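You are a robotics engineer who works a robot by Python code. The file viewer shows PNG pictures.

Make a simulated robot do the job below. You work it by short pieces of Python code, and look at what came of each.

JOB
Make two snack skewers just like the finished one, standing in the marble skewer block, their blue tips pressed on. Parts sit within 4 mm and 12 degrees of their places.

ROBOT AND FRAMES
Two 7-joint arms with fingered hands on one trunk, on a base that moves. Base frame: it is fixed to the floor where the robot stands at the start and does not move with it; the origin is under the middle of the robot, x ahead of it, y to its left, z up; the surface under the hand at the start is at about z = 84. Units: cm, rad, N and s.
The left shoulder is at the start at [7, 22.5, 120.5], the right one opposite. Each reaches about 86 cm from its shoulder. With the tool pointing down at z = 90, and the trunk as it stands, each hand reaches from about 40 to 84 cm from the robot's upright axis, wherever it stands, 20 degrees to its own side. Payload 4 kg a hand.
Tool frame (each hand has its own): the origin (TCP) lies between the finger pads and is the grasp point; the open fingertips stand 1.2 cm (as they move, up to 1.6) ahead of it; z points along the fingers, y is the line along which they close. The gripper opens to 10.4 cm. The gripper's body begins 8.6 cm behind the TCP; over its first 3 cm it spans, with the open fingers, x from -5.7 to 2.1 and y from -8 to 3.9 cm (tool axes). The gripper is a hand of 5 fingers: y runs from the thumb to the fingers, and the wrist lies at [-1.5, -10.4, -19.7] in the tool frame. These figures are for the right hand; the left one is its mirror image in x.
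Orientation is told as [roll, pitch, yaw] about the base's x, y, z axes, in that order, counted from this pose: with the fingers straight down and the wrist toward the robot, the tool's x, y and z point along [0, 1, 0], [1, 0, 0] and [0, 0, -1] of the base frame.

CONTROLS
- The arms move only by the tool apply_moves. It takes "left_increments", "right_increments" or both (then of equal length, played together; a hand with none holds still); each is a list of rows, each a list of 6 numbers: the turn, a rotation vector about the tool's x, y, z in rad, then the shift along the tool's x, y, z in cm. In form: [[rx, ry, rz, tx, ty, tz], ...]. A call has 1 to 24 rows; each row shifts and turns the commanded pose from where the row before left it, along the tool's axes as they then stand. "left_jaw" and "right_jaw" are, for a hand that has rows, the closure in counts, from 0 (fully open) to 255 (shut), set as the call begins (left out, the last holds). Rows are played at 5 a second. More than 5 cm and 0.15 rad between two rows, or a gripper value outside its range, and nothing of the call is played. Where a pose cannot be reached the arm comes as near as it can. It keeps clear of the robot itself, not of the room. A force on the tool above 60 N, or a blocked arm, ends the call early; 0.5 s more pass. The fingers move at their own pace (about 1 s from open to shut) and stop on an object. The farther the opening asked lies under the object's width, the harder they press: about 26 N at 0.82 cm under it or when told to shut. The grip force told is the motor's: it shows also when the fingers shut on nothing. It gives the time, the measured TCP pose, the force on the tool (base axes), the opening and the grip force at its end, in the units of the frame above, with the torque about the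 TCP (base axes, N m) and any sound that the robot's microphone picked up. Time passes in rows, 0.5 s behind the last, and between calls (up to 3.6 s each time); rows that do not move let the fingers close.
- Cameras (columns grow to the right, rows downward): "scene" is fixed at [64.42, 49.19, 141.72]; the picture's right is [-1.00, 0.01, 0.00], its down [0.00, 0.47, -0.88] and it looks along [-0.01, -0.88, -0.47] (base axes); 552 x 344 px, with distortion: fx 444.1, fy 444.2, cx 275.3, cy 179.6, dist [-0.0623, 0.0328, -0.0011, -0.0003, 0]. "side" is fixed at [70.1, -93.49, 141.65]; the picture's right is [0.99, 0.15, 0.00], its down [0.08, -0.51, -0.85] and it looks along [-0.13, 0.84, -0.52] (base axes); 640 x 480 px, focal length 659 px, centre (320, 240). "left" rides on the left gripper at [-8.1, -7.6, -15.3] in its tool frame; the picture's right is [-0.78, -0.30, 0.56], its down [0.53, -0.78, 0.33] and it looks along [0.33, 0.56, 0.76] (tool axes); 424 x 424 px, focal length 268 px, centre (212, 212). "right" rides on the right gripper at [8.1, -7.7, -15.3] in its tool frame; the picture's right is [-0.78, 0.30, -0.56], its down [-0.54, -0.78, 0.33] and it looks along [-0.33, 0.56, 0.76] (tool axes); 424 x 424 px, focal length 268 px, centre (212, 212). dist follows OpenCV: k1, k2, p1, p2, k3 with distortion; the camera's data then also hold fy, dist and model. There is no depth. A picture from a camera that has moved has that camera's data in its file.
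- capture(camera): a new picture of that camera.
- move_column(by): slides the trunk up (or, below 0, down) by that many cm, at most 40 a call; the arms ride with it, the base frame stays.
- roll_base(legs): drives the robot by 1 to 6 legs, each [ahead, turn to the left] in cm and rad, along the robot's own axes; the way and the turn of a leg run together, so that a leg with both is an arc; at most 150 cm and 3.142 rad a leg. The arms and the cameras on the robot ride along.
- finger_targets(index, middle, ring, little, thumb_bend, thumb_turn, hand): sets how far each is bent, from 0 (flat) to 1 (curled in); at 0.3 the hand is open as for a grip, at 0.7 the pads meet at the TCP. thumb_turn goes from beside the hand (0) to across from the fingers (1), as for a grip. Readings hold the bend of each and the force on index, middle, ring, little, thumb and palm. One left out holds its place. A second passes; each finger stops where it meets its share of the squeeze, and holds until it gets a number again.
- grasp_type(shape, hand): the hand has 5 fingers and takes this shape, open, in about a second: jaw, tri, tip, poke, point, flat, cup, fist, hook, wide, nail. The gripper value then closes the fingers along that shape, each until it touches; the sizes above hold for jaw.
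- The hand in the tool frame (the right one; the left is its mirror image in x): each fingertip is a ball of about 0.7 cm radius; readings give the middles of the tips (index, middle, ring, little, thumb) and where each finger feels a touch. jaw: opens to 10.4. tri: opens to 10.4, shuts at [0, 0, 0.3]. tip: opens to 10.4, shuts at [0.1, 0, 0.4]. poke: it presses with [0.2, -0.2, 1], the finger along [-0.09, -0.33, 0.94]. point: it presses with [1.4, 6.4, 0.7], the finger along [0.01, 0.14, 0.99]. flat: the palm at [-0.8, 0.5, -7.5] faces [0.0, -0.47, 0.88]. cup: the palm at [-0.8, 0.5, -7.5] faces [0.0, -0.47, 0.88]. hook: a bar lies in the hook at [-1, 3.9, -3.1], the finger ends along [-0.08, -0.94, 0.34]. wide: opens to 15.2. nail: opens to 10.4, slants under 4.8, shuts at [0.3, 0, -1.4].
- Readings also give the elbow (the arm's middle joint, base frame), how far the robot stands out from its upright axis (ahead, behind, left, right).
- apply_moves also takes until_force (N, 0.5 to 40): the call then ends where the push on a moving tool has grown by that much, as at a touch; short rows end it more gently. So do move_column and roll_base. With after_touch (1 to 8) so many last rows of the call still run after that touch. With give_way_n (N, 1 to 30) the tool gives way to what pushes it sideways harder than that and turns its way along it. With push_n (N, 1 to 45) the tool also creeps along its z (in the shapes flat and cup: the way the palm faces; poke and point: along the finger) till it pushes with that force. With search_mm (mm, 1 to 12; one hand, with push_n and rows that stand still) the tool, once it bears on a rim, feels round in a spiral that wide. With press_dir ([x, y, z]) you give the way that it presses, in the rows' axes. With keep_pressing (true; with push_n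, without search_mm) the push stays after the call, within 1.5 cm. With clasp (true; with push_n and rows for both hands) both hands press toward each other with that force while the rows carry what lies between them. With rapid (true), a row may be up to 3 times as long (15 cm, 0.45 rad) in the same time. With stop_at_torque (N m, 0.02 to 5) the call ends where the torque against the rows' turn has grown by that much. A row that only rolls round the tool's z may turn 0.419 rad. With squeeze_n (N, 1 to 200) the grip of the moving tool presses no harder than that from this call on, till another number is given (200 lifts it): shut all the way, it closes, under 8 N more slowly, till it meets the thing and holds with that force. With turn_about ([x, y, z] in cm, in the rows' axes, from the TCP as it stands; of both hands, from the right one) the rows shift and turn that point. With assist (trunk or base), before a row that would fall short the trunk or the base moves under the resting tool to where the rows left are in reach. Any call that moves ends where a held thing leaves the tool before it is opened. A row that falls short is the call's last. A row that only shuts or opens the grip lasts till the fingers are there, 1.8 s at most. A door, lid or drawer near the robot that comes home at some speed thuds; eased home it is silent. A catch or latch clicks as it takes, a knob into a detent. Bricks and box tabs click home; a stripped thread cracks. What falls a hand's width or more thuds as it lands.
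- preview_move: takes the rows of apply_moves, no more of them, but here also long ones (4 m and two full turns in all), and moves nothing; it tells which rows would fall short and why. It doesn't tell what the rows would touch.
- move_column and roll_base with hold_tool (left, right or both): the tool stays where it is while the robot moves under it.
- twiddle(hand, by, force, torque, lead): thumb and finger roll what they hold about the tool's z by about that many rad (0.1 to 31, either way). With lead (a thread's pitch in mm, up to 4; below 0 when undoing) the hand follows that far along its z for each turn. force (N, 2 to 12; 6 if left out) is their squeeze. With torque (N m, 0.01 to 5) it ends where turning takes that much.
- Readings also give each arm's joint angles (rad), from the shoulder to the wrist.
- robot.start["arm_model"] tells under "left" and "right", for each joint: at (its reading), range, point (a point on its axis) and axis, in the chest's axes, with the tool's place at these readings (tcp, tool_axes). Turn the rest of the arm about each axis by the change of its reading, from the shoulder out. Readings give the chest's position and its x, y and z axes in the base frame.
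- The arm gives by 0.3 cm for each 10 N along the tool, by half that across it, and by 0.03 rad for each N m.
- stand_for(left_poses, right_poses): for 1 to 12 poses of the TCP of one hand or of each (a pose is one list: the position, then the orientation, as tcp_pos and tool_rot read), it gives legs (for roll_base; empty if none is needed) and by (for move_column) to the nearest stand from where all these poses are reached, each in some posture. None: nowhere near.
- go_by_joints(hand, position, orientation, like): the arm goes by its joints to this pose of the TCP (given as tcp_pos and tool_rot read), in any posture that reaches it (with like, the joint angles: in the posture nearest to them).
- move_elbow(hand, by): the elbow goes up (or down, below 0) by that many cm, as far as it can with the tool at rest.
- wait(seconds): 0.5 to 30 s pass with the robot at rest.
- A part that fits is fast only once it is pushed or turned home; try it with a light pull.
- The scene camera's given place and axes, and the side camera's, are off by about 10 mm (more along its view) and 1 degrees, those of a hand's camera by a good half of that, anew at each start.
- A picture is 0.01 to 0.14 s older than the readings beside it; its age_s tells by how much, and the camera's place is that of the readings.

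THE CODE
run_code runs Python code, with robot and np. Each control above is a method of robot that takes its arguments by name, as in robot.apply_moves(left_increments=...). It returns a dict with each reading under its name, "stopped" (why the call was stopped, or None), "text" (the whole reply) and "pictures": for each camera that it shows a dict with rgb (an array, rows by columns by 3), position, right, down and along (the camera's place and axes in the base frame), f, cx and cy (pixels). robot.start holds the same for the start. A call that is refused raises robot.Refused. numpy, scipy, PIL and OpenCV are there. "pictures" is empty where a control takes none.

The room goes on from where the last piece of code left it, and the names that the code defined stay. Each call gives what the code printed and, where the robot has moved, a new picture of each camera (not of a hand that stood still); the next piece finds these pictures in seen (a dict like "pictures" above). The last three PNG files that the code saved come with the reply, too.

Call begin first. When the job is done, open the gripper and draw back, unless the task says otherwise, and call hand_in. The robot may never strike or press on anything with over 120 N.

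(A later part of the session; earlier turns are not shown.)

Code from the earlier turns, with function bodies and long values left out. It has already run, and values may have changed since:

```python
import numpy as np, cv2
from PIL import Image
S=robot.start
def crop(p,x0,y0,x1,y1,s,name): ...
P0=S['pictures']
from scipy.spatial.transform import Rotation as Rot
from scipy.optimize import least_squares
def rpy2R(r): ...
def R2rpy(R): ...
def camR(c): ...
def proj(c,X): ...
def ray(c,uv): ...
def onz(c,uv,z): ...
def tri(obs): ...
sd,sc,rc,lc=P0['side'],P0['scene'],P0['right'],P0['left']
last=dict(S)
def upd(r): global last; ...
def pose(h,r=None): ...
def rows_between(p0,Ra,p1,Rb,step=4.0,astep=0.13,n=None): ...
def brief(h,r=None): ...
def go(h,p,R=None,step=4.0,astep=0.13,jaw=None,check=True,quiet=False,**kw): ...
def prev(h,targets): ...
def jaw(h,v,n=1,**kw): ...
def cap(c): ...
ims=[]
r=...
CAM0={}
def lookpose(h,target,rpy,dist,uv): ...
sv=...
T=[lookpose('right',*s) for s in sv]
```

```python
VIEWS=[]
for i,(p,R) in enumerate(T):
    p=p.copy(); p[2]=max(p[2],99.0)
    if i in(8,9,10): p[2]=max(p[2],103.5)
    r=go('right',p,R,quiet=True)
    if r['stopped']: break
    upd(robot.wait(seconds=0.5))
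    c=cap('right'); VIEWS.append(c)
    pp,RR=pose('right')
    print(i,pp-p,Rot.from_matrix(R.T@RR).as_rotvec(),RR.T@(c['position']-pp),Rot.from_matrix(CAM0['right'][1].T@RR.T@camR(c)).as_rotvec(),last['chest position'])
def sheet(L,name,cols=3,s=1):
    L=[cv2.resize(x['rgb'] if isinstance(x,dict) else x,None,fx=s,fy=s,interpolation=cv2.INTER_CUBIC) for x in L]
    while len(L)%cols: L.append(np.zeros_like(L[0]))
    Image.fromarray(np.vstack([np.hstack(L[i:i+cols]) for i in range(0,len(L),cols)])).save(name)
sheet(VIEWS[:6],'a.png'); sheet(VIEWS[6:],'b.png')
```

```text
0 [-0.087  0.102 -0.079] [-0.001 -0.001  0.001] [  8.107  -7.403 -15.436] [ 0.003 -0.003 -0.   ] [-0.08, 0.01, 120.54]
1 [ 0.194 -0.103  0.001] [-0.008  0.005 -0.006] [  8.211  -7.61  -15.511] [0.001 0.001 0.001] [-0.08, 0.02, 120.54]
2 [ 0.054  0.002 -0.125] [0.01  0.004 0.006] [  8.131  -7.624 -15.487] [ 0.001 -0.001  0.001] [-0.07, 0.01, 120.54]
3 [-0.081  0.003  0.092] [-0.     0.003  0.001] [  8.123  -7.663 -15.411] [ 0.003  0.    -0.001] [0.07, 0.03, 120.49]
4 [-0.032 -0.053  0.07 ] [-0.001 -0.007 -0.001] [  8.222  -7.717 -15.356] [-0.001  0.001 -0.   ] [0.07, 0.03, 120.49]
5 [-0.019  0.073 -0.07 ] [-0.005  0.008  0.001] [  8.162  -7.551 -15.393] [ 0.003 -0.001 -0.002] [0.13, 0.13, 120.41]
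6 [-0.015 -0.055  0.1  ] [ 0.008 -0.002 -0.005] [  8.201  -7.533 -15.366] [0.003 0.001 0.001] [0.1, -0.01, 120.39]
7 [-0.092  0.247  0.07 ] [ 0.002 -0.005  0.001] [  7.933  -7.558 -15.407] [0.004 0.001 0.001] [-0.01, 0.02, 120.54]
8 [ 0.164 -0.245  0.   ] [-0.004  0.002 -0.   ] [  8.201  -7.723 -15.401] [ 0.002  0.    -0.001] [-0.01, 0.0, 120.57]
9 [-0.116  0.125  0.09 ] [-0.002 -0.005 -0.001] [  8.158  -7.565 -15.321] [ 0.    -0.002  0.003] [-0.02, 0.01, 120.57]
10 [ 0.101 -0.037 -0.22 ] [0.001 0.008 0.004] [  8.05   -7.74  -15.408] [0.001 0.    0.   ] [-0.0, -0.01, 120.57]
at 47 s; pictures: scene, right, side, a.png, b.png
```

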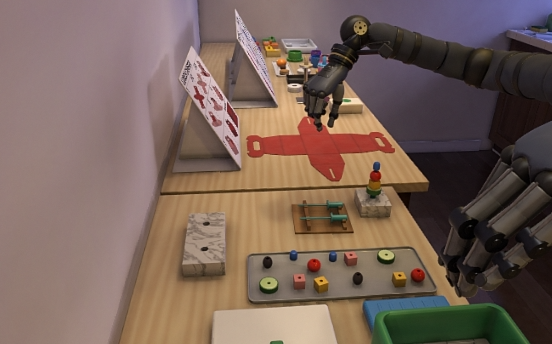

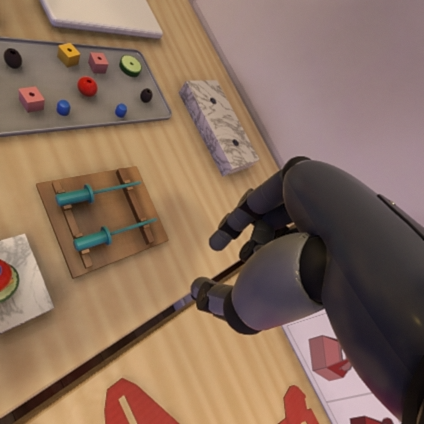

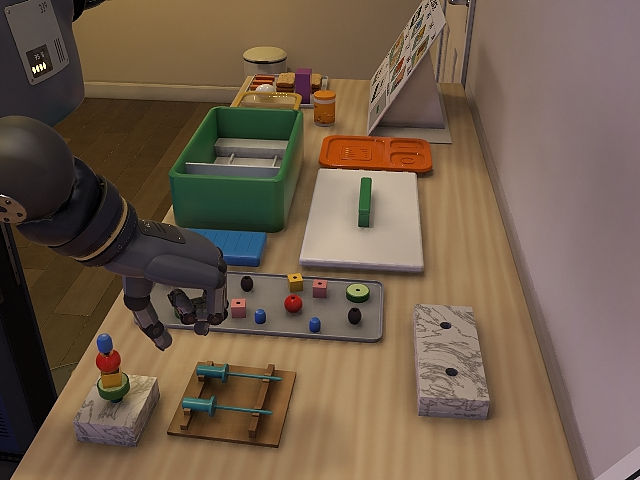

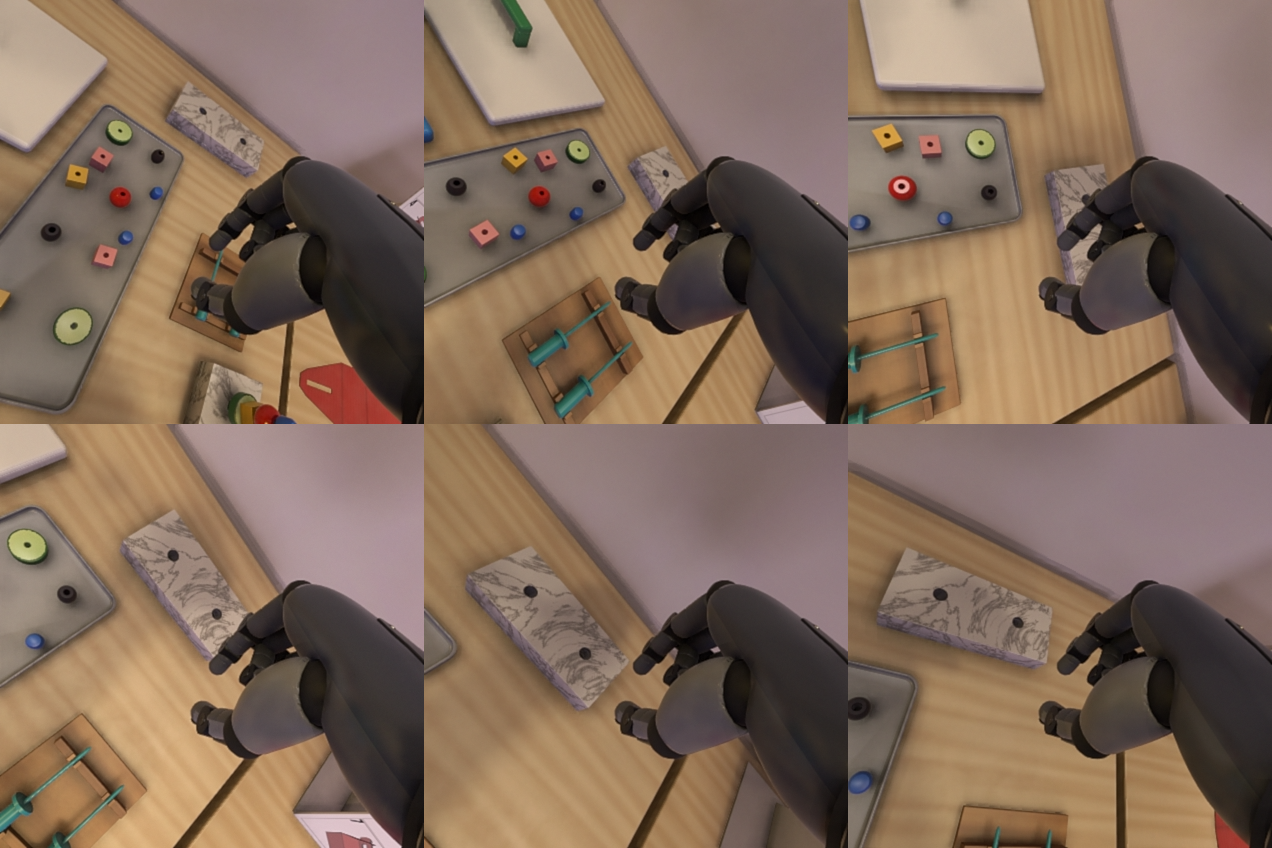

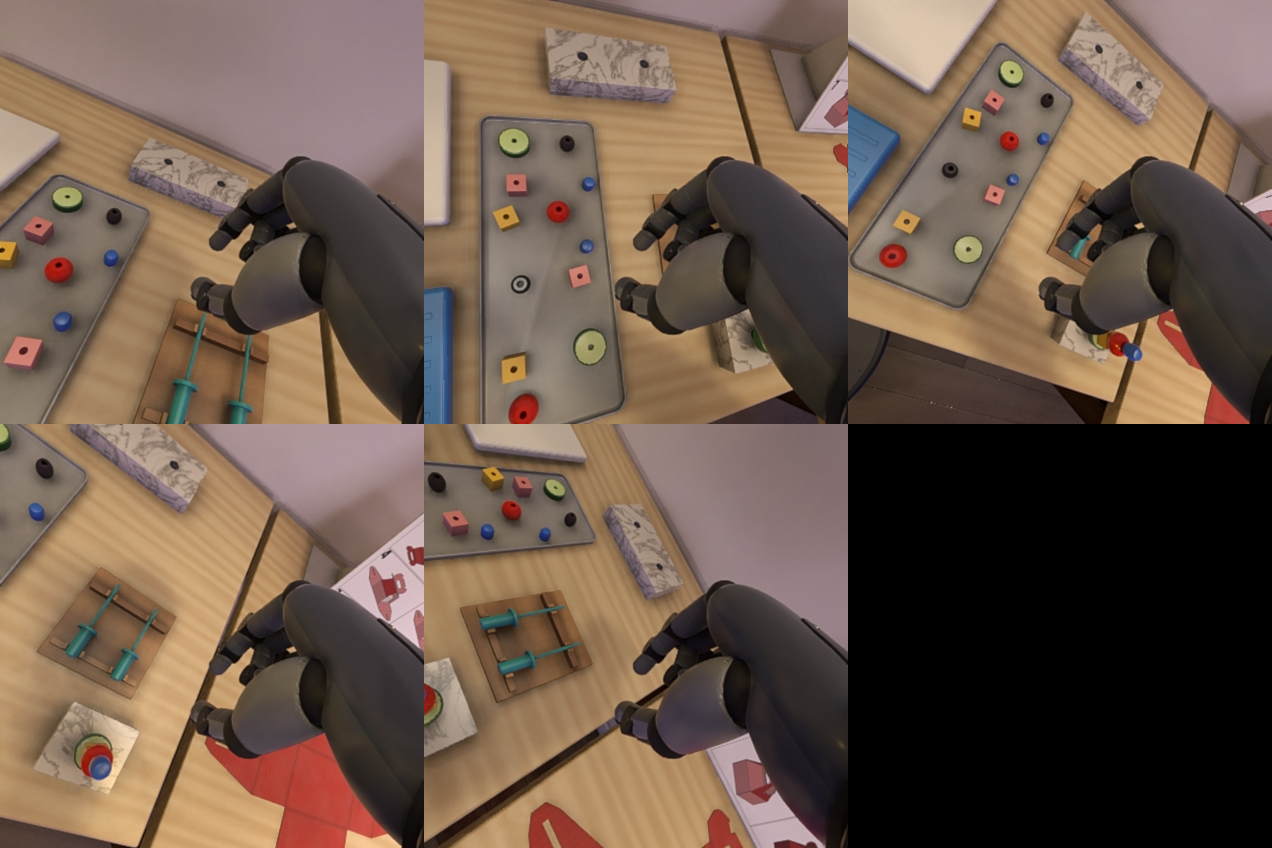

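```python
from scipy import ndimage as ndi
v7=VIEWS[7]
init={'cucF':((90,141),85.5),'hamF':((92,183),86.3),'chF':((82.5,217),86.3),'hamN':((156,276),86.3),'cucN':((166.5,347),85.5),'chN':((90,369),86.3),'h1':((159,56),87.2),'h2':((220,64),87.2),'tomF':((134.5,209.5),86.8),'tomN':((98.5,415),86.8)}
PT={k:onz(v7,uv,z) for k,(uv,z) in init.items()}
RAD={k:0.25 for k in PT}; RAD['h1']=RAD['h2']=0.65
def blob(c,uv,rpx,search=7,ch=None):
    im=c['rgb'].astype(float); g=im.max(2) if ch is None else ch
    H,W=g.shape; x,y=uv
    if not(6<x<W-7 and 6<y<H-7): return None
    s=max(0.8,rpx*0.6)
    d=ndi.gaussian_filter(g,s)/(ndi.gaussian_filter(g,s*2)+5)
    Y,X=np.mgrid[:H,:W]
    m=(X-x)**2+(Y-y)**2<search**2
    i=np.argmin(np.where(m,d,9)); y0,x0=divmod(i,W)
    if d[y0,x0]>0.9: return None
    x0=float(x0);y0=float(y0)
    for it in range(4):
        rr=np.hypot(X-x0,Y-y0); ring=(rr>rpx+0.9)&(rr<rpx+2.2); ins=rr<rpx+1.4
        bg=np.median(g[ring]); lo=g[ins].min()
        w=np.clip((bg-g-0.25*(bg-lo))/(0.5*(bg-lo)+1e-6),0,1)*ins
        if w.sum()==0: return None
        x0=(w*X).sum()/w.sum(); y0=(w*Y).sum()/w.sum()
    return np.array([x0,y0]),bg,lo
def handmask(c,uv):
    if c.get('name') not in('right','left'): return False
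    x,y=uv
    if c['name']=='left': x=423-x
    poly=np.array([[300,150],[424,200],[424,424],[380,424],[310,330],[240,342],[183,300],[200,235],[240,185]],np.float32)
    return cv2.pointPolygonTest(poly,(float(x),float(y)),False)>=0
for k in P0: P0[k]['name']=k
ALL=VIEWS+[P0['right'],P0['left'],P0['side'],P0['scene']]
def corr(c,x):
    c2=dict(c); R=camR(c); c2['position']=c['position']+R@x[3:6]; R2=R@Rot.from_rotvec(x[:3]).as_matrix()
    c2['right'],c2['down'],c2['along']=R2.T; return c2
CAL={k:np.zeros(6) for k in('right','left','side','scene')}
def cc(c): return corr(c,CAL[c['name']])
def detect(views,search):
    O=[]
    for i,c in enumerate(views):
        c2=cc(c)
        for k,X in PT.items():
            uv=proj(c2,X)[0]; dep=(X-c2['position'])@c2['along']
            if dep<5 or handmask(c,uv): continue
            b=blob(c,uv,RAD[k]*c['f']/dep,search)
            if b is not None: O.append((i,k,b[0]))
    return O
def BA(views,O,cams,pv=False,verbose=True):
    ks=sorted(set(k for _,k,_ in O)); nv=len(views)
    x0=np.concatenate([CAL[c] for c in cams]+[PT[k] for k in ks]+([np.zeros(6*nv)] if pv else []))
    no=6*len(cams)+3*len(ks)
    def f(x,split=False):
        cal={**CAL,**{c:x[6*j:6*j+6] for j,c in enumerate(cams)}}
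        P={k:x[6*len(cams)+3*j:6*len(cams)+3*j+3] for j,k in enumerate(ks)}
        cs=[corr(c,cal[c['name']]+(x[no+6*i:no+6*i+6] if pv else 0)) for i,c in enumerate(views)]
        r=np.concatenate([proj(cs[i],P[k])[0]-uv for i,k,uv in O])
        if split: return cal,P,r.reshape(-1,2)
        pr=np.concatenate([cal[c]/np.array([.015]*3+[1.0]*3) for c in cams])
        L=[r/0.25,pr]
        if pv: L.append((x[no:].reshape(-1,6)/np.array([pv[0]]*3+[pv[1]]*3)).ravel())
        return np.concatenate(L)
    s=least_squares(f,x0,loss='soft_l1',f_scale=2,x_scale='jac')
    cal,P,r=f(s.x,True); CAL.update(cal); PT.update(P)
    if verbose:
        print('median res',np.median(np.abs(r)),'n',len(O))
        for c in cams: print(c,np.round(CAL[c],4))
    return r,s
O=detect(VIEWS,7); r,s=BA(VIEWS,O,['right'])
O=detect(VIEWS,3); r,s=BA(VIEWS,O,['right'])
for i in range(len(VIEWS)): print(i,[(k,np.round(e,1).tolist()) for (j,k,_),e in zip(O,r) if j==i])
for k in PT: print(k,PT[k])
```

```text
median res 0.3052710261820408 n 59
right [ 0.005 -0.019  0.003  0.449  0.36   0.206]
median res 0.33789331075759677 n 59
right [ 0.004 -0.021  0.003  0.513  0.317  0.183]
0 [('cucF', [0.7, 0.8]), ('hamF', [0.6, 0.8]), ('chF', [0.4, 0.9]), ('hamN', [0.2, 0.7]), ('cucN', [0.1, 0.4]), ('h1', [0.6, 0.9]), ('h2', [0.7, 0.8]), ('tomF', [0.6, 0.8])]
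1 [('cucF', [-0.1, 0.1]), ('hamF', [-0.1, 0.1]), ('chF', [-0.1, 0.3]), ('hamN', [-0.0, -0.1]), ('h1', [-0.2, 0.2]), ('tomF', [-0.1, 0.1])]
2 [('cucF', [-0.0, -0.4]), ('hamF', [0.1, -0.3]), ('chF', [0.2, -0.1]), ('tomF', [0.2, -0.2])]
3 [('cucF', [0.0, -0.0]), ('h1', [-0.3, -0.2]), ('h2', [-0.4, -0.2])]
4 [('h1', [0.2, -1.2]), ('h2', [0.0, -1.2])]
5 [('h1', [0.1, 0.1]), ('h2', [0.1, 0.2])]
6 [('cucF', [0.6, 0.4]), ('hamF', [0.3, 0.3]), ('hamN', [0.2, 0.2]), ('h1', [0.6, 0.9]), ('h2', [0.6, 0.7]), ('tomF', [0.3, 0.3])]
7 [('cucF', [-0.5, -1.2]), ('hamF', [-0.5, -1.4]), ('chF', [-0.5, -1.3]), ('hamN', [-0.4, -1.7]), ('cucN', [-0.3, 0.1]), ('chN', [-0.4, 0.0]), ('h1', [-0.4, -0.6]), ('h2', [-0.4, -0.6]), ('tomF', [-0.4, -1.3]), ('tomN', [-0.3, 0.0])]
8 [('cucF', [-0.4, 0.5]), ('hamF', [-0.3, 0.4]), ('chF', [-0.1, 0.5]), ('hamN', [-0.1, 0.1]), ('cucN', [0.2, -0.3]), ('chN', [0.3, 0.2]), ('h1', [-0.6, 0.6]), ('h2', [-0.5, 0.3]), ('tomF', [-0.2, 0.2]), ('tomN', [0.3, 0.2])]
9 [('h2', [0.3, 0.4])]
10 [('cucF', [0.0, -1.0]), ('hamF', [-0.1, -0.9]), ('chF', [-0.2, -0.7]), ('hamN', [-0.1, -0.3]), ('h1', [0.3, -0.7]), ('h2', [0.2, -1.0]), ('tomF', [-0.3, -0.8])]
cucF [ 64.016 -15.342  85.693]
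hamF [ 58.395 -15.77   86.504]
chF [ 54.477 -14.865  86.486]
hamN [ 47.75  -22.368  86.396]
cucN [ 40.305 -23.246  86.304]
chN [ 39.668 -16.031  87.027]
h1 [ 76.638 -23.677  87.212]
h2 [ 77.24  -32.662  87.246]
tomF [ 55.235 -20.275  86.776]
tomN [ 35.868 -16.89   87.043]
at 47 s; pictures: none, as the robot has not moved
```

```python
AM=S['arm_model']
def fk(h,rd):
    m=AM[h]; q=np.array(rd[h+'_joint angles'])-np.array(m['at'])
    p=np.array(m['tcp'],float); R=np.array(m['tool_axes'],float).T
    for j in range(6,-1,-1):
        a=np.array(m['axis'][j]);a=a/np.linalg.norm(a); Q=Rot.from_rotvec(a*q[j]).as_matrix(); o=np.array(m['point'][j])
        p=o+Q@(p-o); R=Q@R
    C=np.array(rd['chest axes']).T
    R=C@R; U,_,V=np.linalg.svd(R)
    return np.array(rd['chest position'])+C@p,U@V
MT={'right':np.array([8.1,-7.65,-15.35]),'left':np.array([-8.1,-7.65,-15.35])}
MR={'right':CAM0['right'][1],'left':np.diag([-1,1,1])@CAM0['right'][1]@np.diag([-1,1,1])}
def tool_from_cam(c):
    h=c['name']; R=camR(c)@MR[h].T; return c['position']-R@MT[h],R
def withpose(c,p,R):
    h=c['name']; c2=dict(c); c2['position']=p+R@MT[h]; c2['right'],c2['down'],c2['along']=(R@MR[h]).T; return c2
def avg(L,w=None):
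    return np.average([l[0] for l in L],0,weights=w),Rot.from_matrix([l[1] for l in L]).mean(weights=w).as_matrix()
for i,c in enumerate(VIEWS):
    a=tool_from_cam(c);b=pose('right',c['rd']);d=fk('right',c['rd'])
    print(i,b[0]-a[0],Rot.from_matrix(a[1].T@b[1]).as_rotvec(),'|',d[0]-a[0],Rot.from_matrix(a[1].T@d[1]).as_rotvec())
import copy
for nm,fn in [('cam',lambda c:tool_from_cam(c)),('tcp',lambda c:pose('right',c['rd'])),('fk',lambda c:fk('right',c['rd'])),('cam+tcp',lambda c:avg([tool_from_cam(c),pose('right',c['rd'])])),('all',lambda c:avg([tool_from_cam(c),pose('right',c['rd']),fk('right',c['rd'])]))]:
    V=[withpose(c,*fn(c)) for c in VIEWS]
    r,s=BA(V,O,['right']); print(nm,np.sqrt((r**2).mean()),PT['cucF'],PT['cucN'],PT['chN'],PT['h1'],PT['h2'])
```

```text
0 [-0.278 -0.073 -0.067] [ 0.001 -0.003  0.003] | [-0.318 -0.08  -0.002] [ 0.001 -0.003  0.   ]
1 [ 0.009 -0.115 -0.177] [ 0.002  0.    -0.001] | [-0.136 -0.051 -0.148] [ 0.003 -0.001  0.001]
2 [ 0.004 -0.093 -0.109] [ 0.    -0.002 -0.   ] | [-0.112  0.001 -0.11 ] [ 0.    -0.001  0.002]
3 [-0.031 -0.057 -0.061] [0.001 0.    0.003] | [ 0.012  0.062 -0.111] [ 0.001 -0.002  0.   ]
4 [ 0.105 -0.066 -0.013] [ 0.     0.001 -0.001] | [0.093 0.043 0.008] [-0.001  0.001 -0.   ]
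5 [-0.152 -0.067 -0.045] [ 0.001 -0.001  0.003] | [-0.044  0.065 -0.119] [ 0.003 -0.004  0.   ]
6 [-0.16  -0.11  -0.101] [ 0.003 -0.001  0.001] | [-0.185 -0.067 -0.122] [ 0.006 -0.     0.   ]
7 [-0.067  0.208 -0.013] [ 0.004 -0.001  0.001] | [-0.046 -0.014  0.054] [ 0.001 -0.     0.001]
8 [ 0.011 -0.115 -0.071] [0.002 0.    0.002] | [-0.127 -0.    -0.14 ] [ 0.003 -0.002 -0.001]
9 [-0.058 -0.094  0.068] [-0.    -0.003 -0.001] | [-0.121 -0.146  0.061] [ 0.001 -0.002 -0.002]
10 [ 0.03   0.083 -0.062] [ 0.001 -0.     0.   ] | [-0.104  0.005  0.09 ] [ 0.    -0.003 -0.001]
median res 0.33789381136775276 n 59
right [ 0.004 -0.021  0.003  0.513  0.317  0.183]
cam 0.5357141566906031 [ 64.016 -15.342  85.693] [ 40.305 -23.246  86.304] [ 39.668 -16.031  87.027] [ 76.638 -23.677  87.212] [ 77.24  -32.662  87.246]
median res 0.23421456595065138 n 59
right [ 0.001 -0.015 -0.     0.283 -0.146  0.232]
tcp 0.46566231328966756 [ 64.142 -15.194  85.595] [ 40.451 -23.182  85.73 ] [ 39.977 -15.912  87.296] [ 76.785 -23.526  87.198] [ 77.403 -32.505  87.255]
median res 0.17884730076275446 n 59
right [ 0.005 -0.015 -0.001  0.228  0.27   0.334]
fk 0.3039961364785826 [ 63.973 -15.301  85.281] [ 40.173 -23.426  85.26 ] [ 39.514 -15.985  86.023] [ 76.652 -23.603  86.937] [ 77.343 -32.601  86.939]
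median res 0.20446707512784457 n 59
right [ 0.002 -0.018  0.001  0.395  0.059  0.204]
cam+tcp 0.3537989767010917 [ 64.083 -15.264  85.636] [ 40.386 -23.211  86.04 ] [ 39.831 -15.968  87.182] [ 76.729 -23.605  87.186] [ 77.34  -32.592  87.224]
median res 0.17225037986844427 n 59
right [ 0.003 -0.017  0.     0.32   0.128  0.245]
all 0.22625448381908012 [ 64.039 -15.274  85.527] [ 40.318 -23.277  85.759] [ 39.726 -15.965  86.769] [ 76.694 -23.6    87.118] [ 77.332 -32.586  87.145]
at 47 s; pictures: none, as the robot has not moved
```

```python
def fuse(c):
    h=c['name']
    if h not in MT or c.get('fused'): return c
    p,R=avg([tool_from_cam(c),pose(h,c['rd']),fk(h,c['rd'])])
    c2=withpose(c,p,R); c2['tp']=p; c2['tR']=R; c2['fused']=True; return c2
def shot(n):
    c=cap(n)
    if n in('side','scene'):
        c['rgb']=np.mean([c['rgb']]+[cap(n)['rgb'] for _ in range(2)],0).round().astype(np.uint8)
    return fuse(c)
for k in('right','left'): P0[k]['rd']=S
VIEWS=[fuse(c) for c in VIEWS]+[fuse(P0['right']),fuse(P0['left'])]
go('right',[45,-48,112],rpy2R([0,0,0.3]))
upd(robot.grasp_type(shape='tip',hand='left')); jaw('left',200)
svl=[([56,-20,86],[0,0,-0.3],42,(300,190)),
([56,-20,86],[0,0.2,-0.8],38,(300,190)),
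([60,-20,86],[-0.2,-0.3,-0.9],38,(300,200)),
([68,-22,86],[-0.3,-0.3,-0.5],38,(290,170)),
([70,-24,86],[-0.3,-0.4,-1.0],36,(280,170)),
([50,-20,86],[-0.2,0.2,-0.2],40,(300,200)),
]
TL=[lookpose('left',*s) for s in svl]
for t in TL: print(t[0],R2rpy(t[1]),prev('left',[t])[:200])
```

```text
right p [44.94, -47.98, 112.0] rot [-0.006, 0.0, 0.303] F [0.3, -0.4, -0.4] open 2.25 gf 0.2 ff [0.0, 0.0, 0.0, 0.0, 0.1, 0.0]
[ 45.345  -9.789 107.087] [ 0.   0.  -0.3] every row is in reach
left fingertips at the last pose, as now bent (base frame): [[47.1, -10.4, 106.7], [45.3, -8.9, 111.8], [45.5, -7.3, 112.6], [45.7, -6.1, 113.3], [43.6, -9.3, 106.8]]
[ 55.608  -9.922 105.488] [ 0.   0.2 -0.8] every row is in reach
left fingertips at the last pose, as now bent (base frame): [[56.9, -11.2, 104.8], [56.7, -9.8, 110.2], [57.8, -8.6, 111.0], [58.6, -7.7, 111.8], [54.3, -8.6, 105.6]]
[58.331 -2.614 98.809] [-0.2 -0.3 -0.9] every row is in reach
left fingertips at the last pose, as now bent (base frame): [[59.5, -4.2, 99.0], [58.8, -0.3, 102.9], [59.9, 1.1, 103.3], [60.7, 2.2, 103.6], [57.3, -1.4, 98.0]]
[58.566 -3.684 94.565] [-0.3 -0.3 -0.5] every row is in reach
left fingertips at the last pose, as now bent (base frame): [[60.2, -4.8, 94.7], [58.3, -1.0, 98.5], [58.8, 0.7, 98.7], [59.2, 2.0, 98.9], [57.1, -3.0, 93.7]]
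[69.427 -4.577 91.452] [-0.3 -0.4 -1. ] every row is in reach
left fingertips at the last pose, as now bent (base frame): [[70.3, -6.3, 91.8], [70.3, -1.8, 95.2], [71.6, -0.5, 95.3], [72.5, 0.5, 95.5], [68.5, -3.4, 90.4]]
[ 44.795  -8.999 106.17 ] [-0.2  0.2 -0.2] every row is in reach
left fingertips at the last pose, as now bent (base frame): [[46.5, -9.5, 105.5], [45.7, -7.4, 110.6], [45.9, -5.7, 111.1], [46.0, -4.4, 111.6], [43.0, -8.8, 106.3]]
at 52 s; pictures: scene, right, left, side
```

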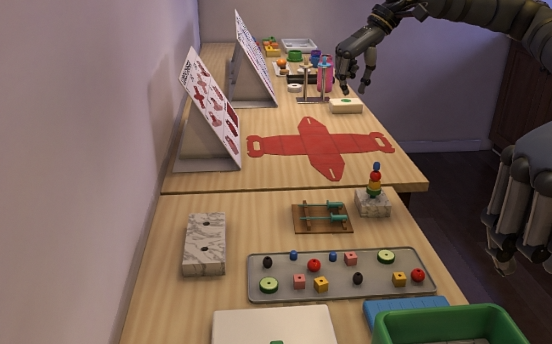

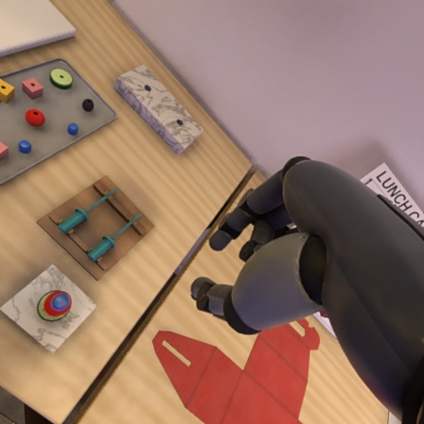

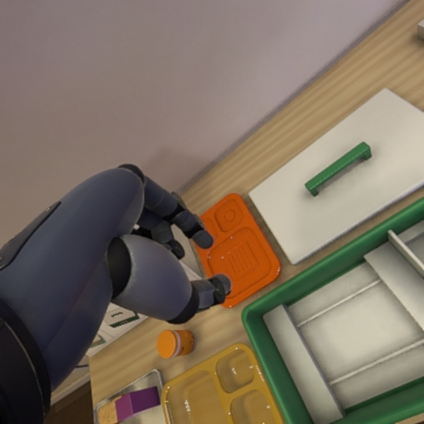

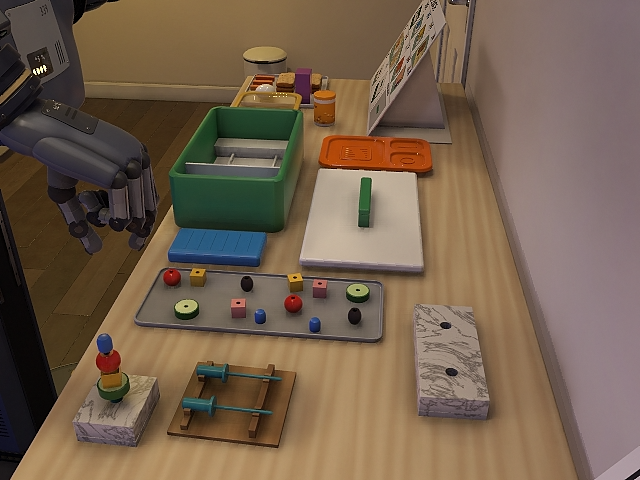

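```python
print('box corner',tri([(sd,(277,181)),(sc,(377,313))]))
VIEWS.append(shot('right'))
FIX0={'side':shot('side'),'scene':shot('scene')}
LV=[]
for i,(p,R) in enumerate(TL):
    p=p.copy(); 
    if p[2]<103: 
        p[1]-=3; p[2]=103
    r=go('left',p,R,quiet=True)
    if r['stopped']: break
    upd(robot.wait(seconds=0.5)); LV.append(shot('left'))
go('left',[48,10,115],rpy2R([0,0,-0.3]))
sheet(LV,'a.png')
ALL=VIEWS+LV+[FIX0['side'],FIX0['scene']]
# seed the fixed cameras and the left one with hand-picked points
seed=[(len(ALL)-2,'h1',np.array([445,325.])),(len(ALL)-2,'h2',np.array([451.5,372])),(len(ALL)-2,'cucF',np.array([358,290.])),(len(ALL)-2,'cucN',np.array([186,306.3])),
(len(ALL)-1,'h1',np.array([204.5,249])),(len(ALL)-1,'h2',np.array([207.5,224])),(len(ALL)-1,'cucF',np.array([268.8,283])),(len(ALL)-1,'cucN',np.array([386.3,254.8]))]
O=[o for o in detect(ALL,7) if ALL[o[0]]['name'] in('right','left')]+seed
r,s=BA(ALL,O,['right','left','side','scene'])
O=detect(ALL,2.5); r,s=BA(ALL,O,['right','left','side','scene'],pv=(0.0007,0.035))
for i in range(len(ALL)): print(i,ALL[i]['name'],[(k,np.round(e,1).tolist()) for (j,k,_),e in zip(O,r) if j==i and np.abs(e).max()>0.35],sum(j==i for j,_,_ in O))
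for k in PT: print(k,PT[k])
```

```text
box corner (array([48.799,  1.13 , 94.029]), [array([1.6, 0.6]), array([ 1.8, -0.6])])
left p [48.03, 10.17, 114.94] rot [-0.004, 0.001, -0.302] F [0.0, 1.2, -0.2] open 2.16 gf 0.0 ff [0.1, 0.0, 0.0, 0.1, 0.0, 0.0]
median res 0.2605109806095527 n 126
right [ 0.006 -0.014  0.002  0.187  0.206  0.225]
left [ 0.007  0.007  0.003  0.269  0.43  -0.566]
side [-0.009 -0.001 -0.007  0.27  -0.936 -1.224]
scene [0.002 0.006 0.004 0.768 0.518 1.813]
median res 0.05262348325578614 n 139
right [ 0.003 -0.014 -0.     0.223  0.117  0.18 ]
left [-0.007  0.012  0.008 -0.043 -0.175 -1.045]
side [-0.005  0.004 -0.011 -0.191 -0.475 -1.508]
scene [-0.     0.016  0.003 -0.061  0.529  2.238]
0 right [] 8
1 right [] 6
2 right [] 4
3 right [] 3
4 right [] 2
5 right [] 2
6 right [] 6
7 right [('chN', [0.6, -4.9])] 10
8 right [('chN', [-0.1, 1.0])] 10
9 right [] 1
10 right [] 7
11 right [] 6
12 left [] 5
13 right [] 5
14 left [('chN', [1.3, 3.1]), ('tomN', [-0.2, -0.4])] 10
15 left [] 7
16 left [] 7
17 left [] 6
18 left [] 4
19 left [('chN', [-1.3, 1.8])] 10
20 side [('chN', [2.9, -0.9]), ('tomN', [-0.5, 0.2])] 10
21 scene [('chN', [-2.0, -0.3])] 10
cucF [ 64.013 -15.301  85.602]
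hamF [ 58.392 -15.731  86.408]
chF [ 54.478 -14.825  86.402]
hamN [ 47.736 -22.336  86.392]
cucN [ 40.314 -23.312  85.586]
chN [ 39.598 -15.77   84.041]
h1 [ 76.613 -23.596  87.245]
h2 [ 77.271 -32.576  87.261]
tomF [ 55.24  -20.221  86.694]
tomN [ 35.869 -16.822  86.642]
at 67 s; pictures: scene, left, side, a.png
```

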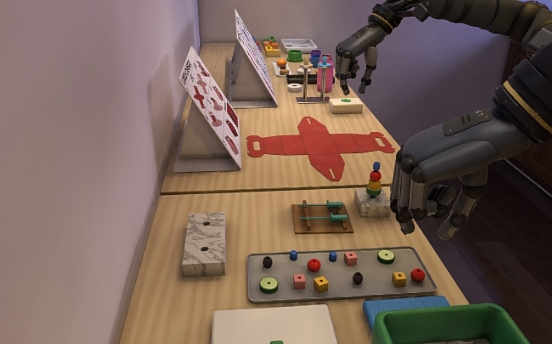

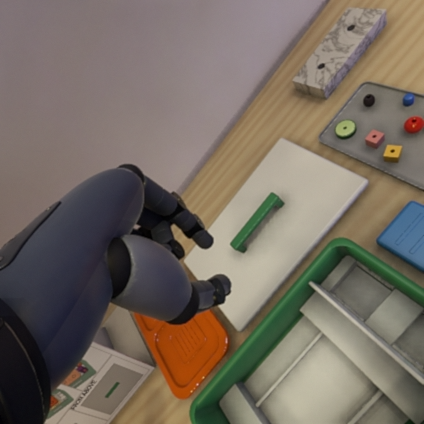

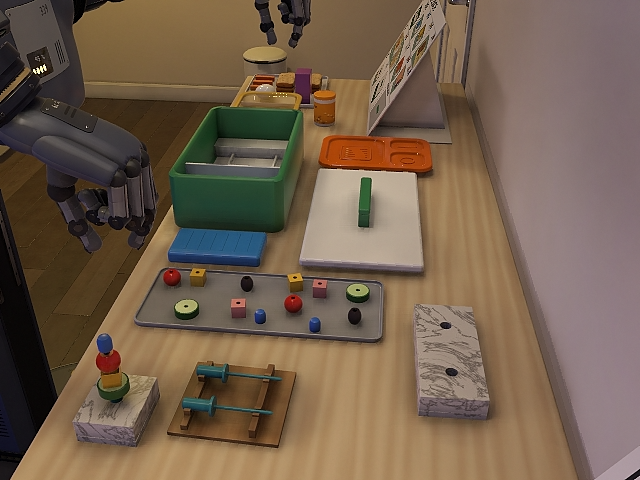

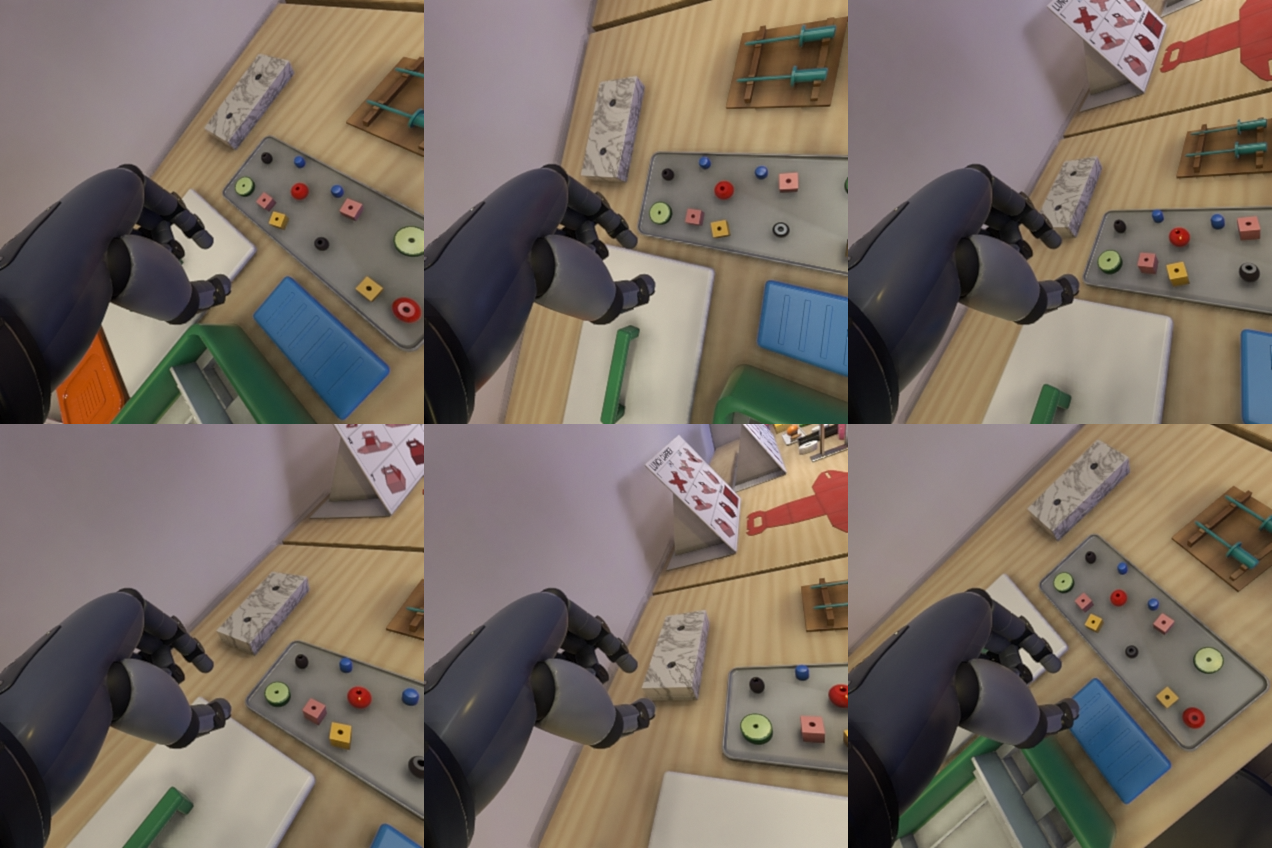

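```python
PT['chN']=onz(cc(ALL[7]),(90,369),86.4)
O=detect(ALL,2.5); r,s=BA(ALL,O,['right','left','side','scene'],pv=(0.0007,0.035))
print(np.abs(r).max())
for k in PT: print(k,PT[k])
no=24+3*len(PT); PV=s.x[no:].reshape(-1,6); print(PV.std(0))
CV=[corr(c,CAL[c['name']]+PV[i]) for i,c in enumerate(ALL)]
SD,SC=CV[-2],CV[-1]
CAL['side']=CAL['side']+PV[-2]; CAL['scene']=CAL['scene']+PV[-1]
def zoom(c,X,half,s,curves=(),grid=False):
    uv=proj(c,X)[0] if len(X)==3 else np.array(X,float)
    x0,y0=int(round(uv[0]))-half,int(round(uv[1]))-half
    M=np.array([[s,0,-s*x0+(s-1)/2],[0,s,-s*y0+(s-1)/2]],float)
    im=cv2.warpAffine(c['rgb'],M,(int(2*half*s),int(2*half*s)),flags=cv2.INTER_CUBIC)
    for cu in curves:
        col=(255,255,0)
        if isinstance(cu,tuple): cu,col=cu
        q=proj(c,cu)@M[:,:2].T+M[:,2]
        if len(q)==1: cv2.drawMarker(im,tuple(int(round(v)) for v in q[0]),col,cv2.MARKER_CROSS,11,1)
        else: cv2.polylines(im,[(q*16).round().astype(np.int32)],False,col,1,cv2.LINE_AA,4)
    if grid:
        for v in range(0,2*half):
            if (x0+v)%10==0: xx=int(v*s+(s-1)/2); cv2.line(im,(xx,0),(xx,8),(255,255,255),1); cv2.putText(im,str(x0+v),(xx-12,20),0,0.35,(255,255,255),1)
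            if (y0+v)%10==0: yy=int(v*s+(s-1)/2); cv2.line(im,(0,yy),(8,yy),(255,255,255),1); cv2.putText(im,str(y0+v),(10,yy+4),0,0.35,(255,255,255),1)
    return im
sheet([zoom(CV[i],[52,-39.5,86.5],65,5,grid=True) for i in(1,9,10,20)],'a.png',2)
sheet([zoom(SD,[39,-43.5,92],50,7,grid=True),zoom(SC,[39,-43.5,92],35,10,grid=True)],'b.png',2)
```

```text
median res 0.04844715092353624 n 140
right [ 0.002 -0.014 -0.001  0.233  0.094  0.153]
left [-0.007  0.012  0.008 -0.021 -0.145 -1.035]
side [-0.006  0.002 -0.011 -0.057 -0.565 -1.556]
scene [-0.002  0.017  0.002 -0.156  0.318  2.096]
0.4244084817442513
cucF [ 64.006 -15.304  85.601]
hamF [ 58.384 -15.733  86.41 ]
chF [ 54.468 -14.826  86.407]
hamN [ 47.724 -22.337  86.397]
cucN [ 40.298 -23.312  85.594]
chN [ 39.664 -15.927  86.419]
h1 [ 76.615 -23.602  87.239]
h2 [ 77.276 -32.585  87.255]
tomF [ 55.231 -20.221  86.696]
tomN [ 35.866 -16.815  86.754]
[0.    0.    0.    0.018 0.018 0.013]
at 67 s; pictures: a.png, b.png
```

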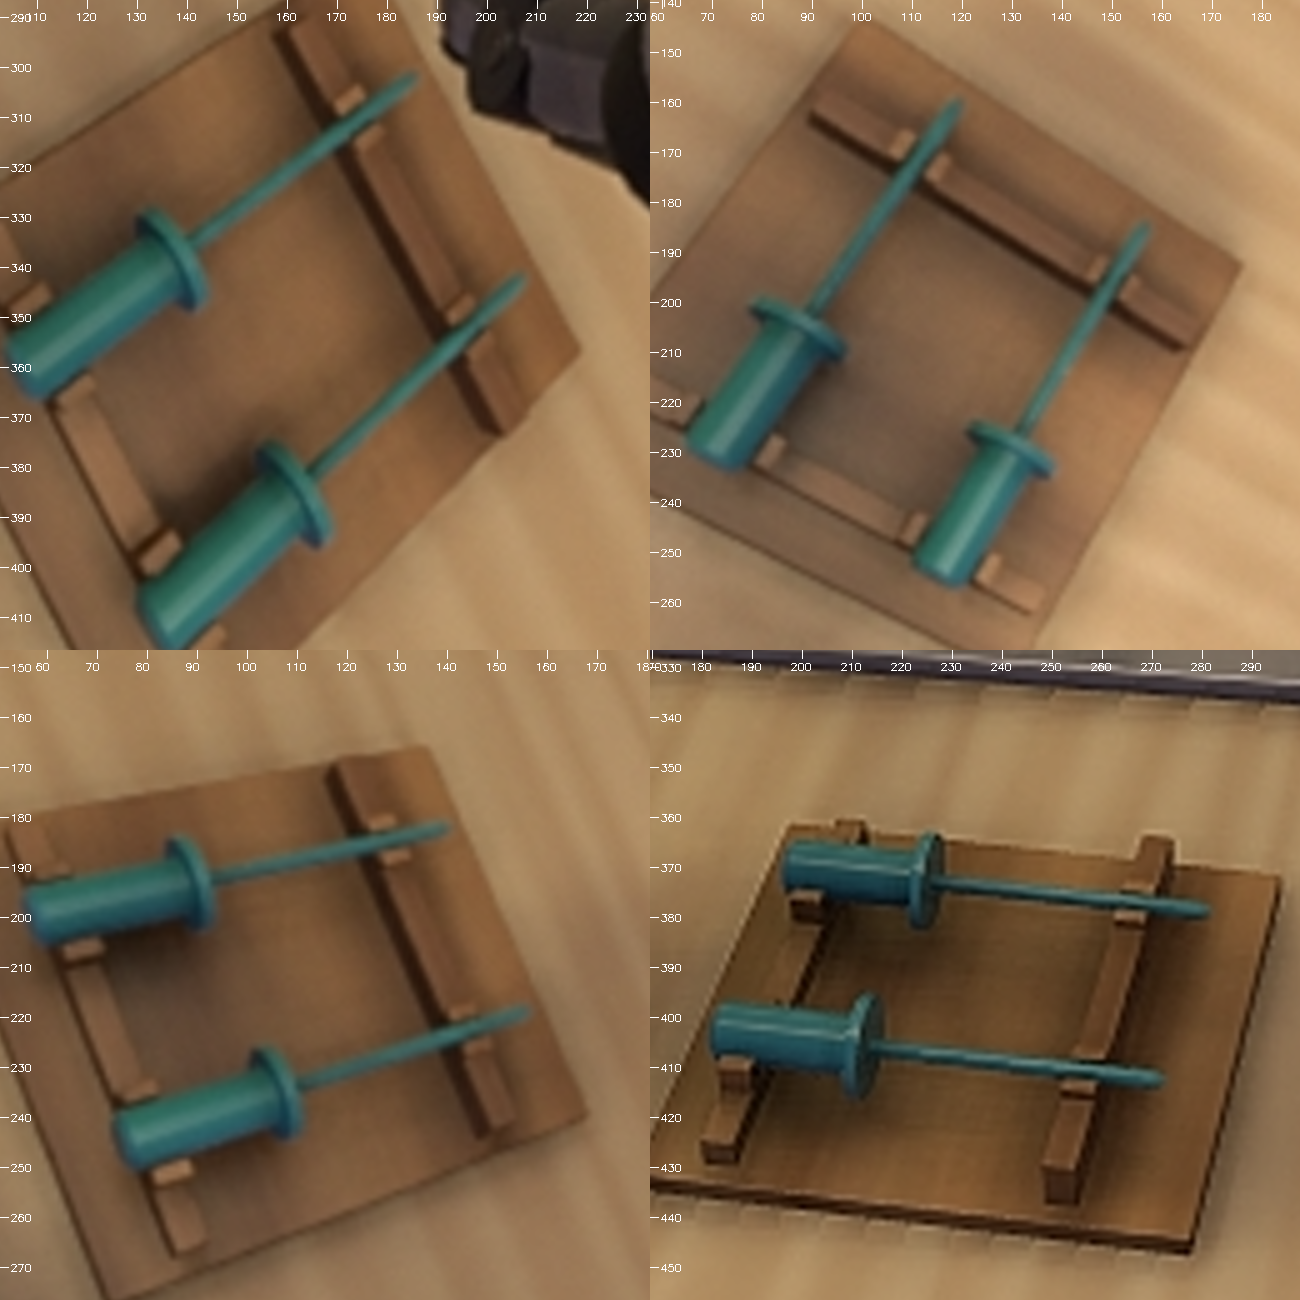

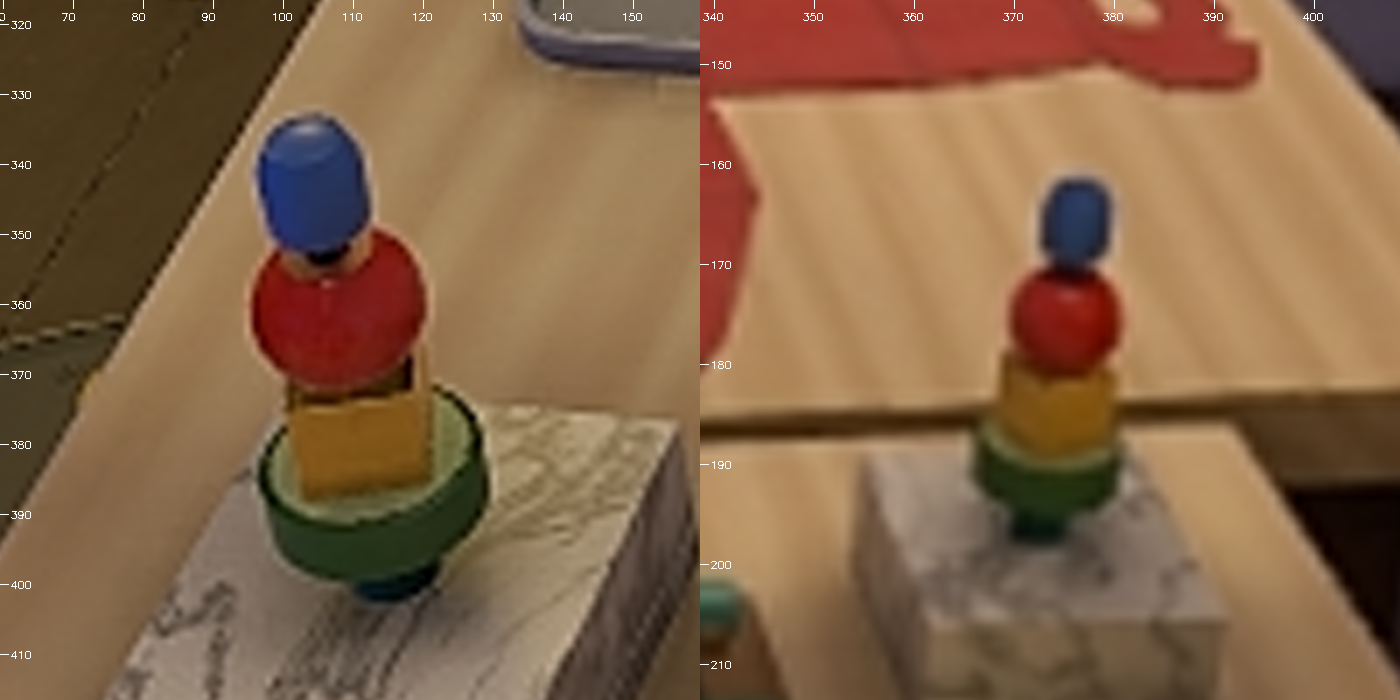

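```python
def frame(a):
    a=np.array(a,float);a/=np.linalg.norm(a); u=np.cross(a,[0,1,0] if abs(a[1])<0.9 else [1,0,0]);u/=np.linalg.norm(u); return u,np.cross(a,u),a
TH=np.linspace(0,2*np.pi,33)
def circ(p,a,r):
    u,v,a=frame(a); return np.array(p)+r*(np.outer(np.cos(TH),u)+np.outer(np.sin(TH),v))
def rev(p,a,prof):
    a=np.array(a,float)/np.linalg.norm(a)
    return np.vstack([circ(np.array(p)+a*s,a,r) for s,r in prof])
def hull2(c,P): return cv2.convexHull(proj(c,P).astype(np.float32))[:,0]
def render(c,parts,box,ss=8,sig=0.8):
    x0,y0,x1,y1=box; im=np.zeros(((y1-y0)*ss,(x1-x0)*ss),np.uint8)
    for P in parts:
        q=(hull2(c,P)-[x0,y0]+0.5)*ss-0.5
        cv2.fillConvexPoly(im,np.round(q*16).astype(np.int32),255,cv2.LINE_8,4)
    im=cv2.resize(im.astype(np.float32)/255,(x1-x0,y1-y0),interpolation=cv2.INTER_AREA)
    return cv2.GaussianBlur(im,(0,0),sig)
def outline(c,parts,X,half,s,extra=(),grid=False):
    im=zoom(c,X,half,s,extra,grid); uv=proj(c,X)[0] if len(X)==3 else np.array(X,float)
    x0,y0=int(round(uv[0]))-half,int(round(uv[1]))-half
    for P in parts:
        q=(hull2(c,P)-[x0,y0])*s+(s-1)/2
        cv2.polylines(im,[(q*16).round().astype(np.int32)],True,(255,255,0),1,cv2.LINE_AA,4)
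    return im
def score(c,kind):
    im=c['rgb'].astype(np.float32); R,G,B=im[...,0],im[...,1],im[...,2]; t=R+G+B+20
    if kind=='teal': return np.clip((((G+B)/2-R)/t+0.13)/0.28,0,1)
    if kind=='blue': return np.clip(((B-R)/t+0.0)/0.28,0,1)
    if kind=='red': return np.clip(((R-G)/t-0.10)/0.42,0,1)
def bbox(c,parts,m=4):
    q=proj(c,np.vstack(parts)); H,W=c['rgb'].shape[:2]
    return (int(max(0,q[:,0].min()-m)),int(max(0,q[:,1].min()-m)),int(min(W,q[:,0].max()+m+1)),int(min(H,q[:,1].max()+m+1)))
def silfit(model,x0,views,kind,steps,prior=None,iters=8,occl=None,m=5):
    x=np.array(x0,float); steps=np.array(steps,float); xs=x.copy()
    sc_=[score(c,kind) if isinstance(kind,str) else kind(c) for c in views]
    for it in range(iters):
        boxes=[bbox(c,model(x),m) for c in views]
        W=[]
        for j,(c,b) in enumerate(zip(views,boxes)):
            w=(cv2.dilate((render(c,model(x),b)>0.1).astype(np.uint8),np.ones((2*m-1,2*m-1),np.uint8))).astype(np.float32)
            if occl is not None: w=w*occl(c)[b[1]:b[3],b[0]:b[2]]
            W.append(w)
        sg=1.5 if it<2 else 0.0
        def f(x):
            L=[]
            for c,b,s_,w in zip(views,boxes,sc_,W):
                d=render(c,model(x),b)-s_[b[1]:b[3],b[0]:b[2]]
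                if sg: d=cv2.GaussianBlur(d,(0,0),sg)
                L.append((d*w).ravel())
            if prior is not None: L.append((x-xs)/np.array(prior))
            return np.concatenate(L)
        r=f(x); J=np.array([(f(x+e)-f(x-e))/2 for e in np.diag(steps)]).T
        x=x-steps*np.linalg.solve(J.T@J+1e-4*np.eye(len(x)),J.T@r)
    return x,np.sqrt((r**2).sum()/sum(w.sum() for w in W))
def skewer(e,a,d):
    Lh,tf,L,rh,rf,rs=d
    return [rev(e,a,[(0,rh-0.08),(0.08,rh),(Lh,rh)]),rev(e,a,[(Lh,rf),(Lh+tf,rf)]),rev(e,a,[(Lh,rs),(L-0.5,rs),(L,rs*0.45)])]
def dirv(yaw,pit): return np.array([np.cos(yaw)*np.cos(pit),np.sin(yaw)*np.cos(pit),np.sin(pit)])
def m2(x): return skewer(x[:3],dirv(*x[3:5]),x[10:])+skewer(x[5:8],dirv(*x[8:10]),x[10:])
print(tri([(CV[1],(185.5,302)),(CV[9],(119.5,159.5)),(CV[10],(140,182)),(SD,(281.5,378.7))]))
print(tri([(CV[1],(207.5,342)),(CV[9],(157,184.3)),(CV[10],(156,218.7)),(SD,(272,412.6))]))
vs=[CV[i] for i in(1,9,10,11,13,15,20)]
x,e=silfit(m2,[46.5,-36.6,86.3,0,0,46.5,-42.2,86.3,0,0,3.3,0.3,10.3,0.65,1.1,0.2],vs,'teal',[.03,.03,.03,.005,.005]*2+[.03]*6)
print(x,e); SKX=x
sheet([outline(CV[i],m2(x),[52,-39.5,86.5],65,5) for i in(1,9,10,20)],'a.png',2)
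```

```text
(array([ 56.858, -36.107,  86.156]), [array([-0.1, -0.5]), array([0. , 0.3]), array([ 0.4, -0. ]), array([-0.3,  0.1])])
(array([ 56.935, -41.73 ,  86.186]), [array([-0.4, -0.2]), array([0.1, 0.2]), array([ 0.5, -0. ]), array([-0.1, -0.1])])
[ 46.304 -36.283  86.18    0.017  -0.004  46.396 -41.879  86.189   0.016  -0.004   3.333   0.276  10.525   0.692   1.102   0.171] 0.07644358
at 67 s; pictures: a.png
```

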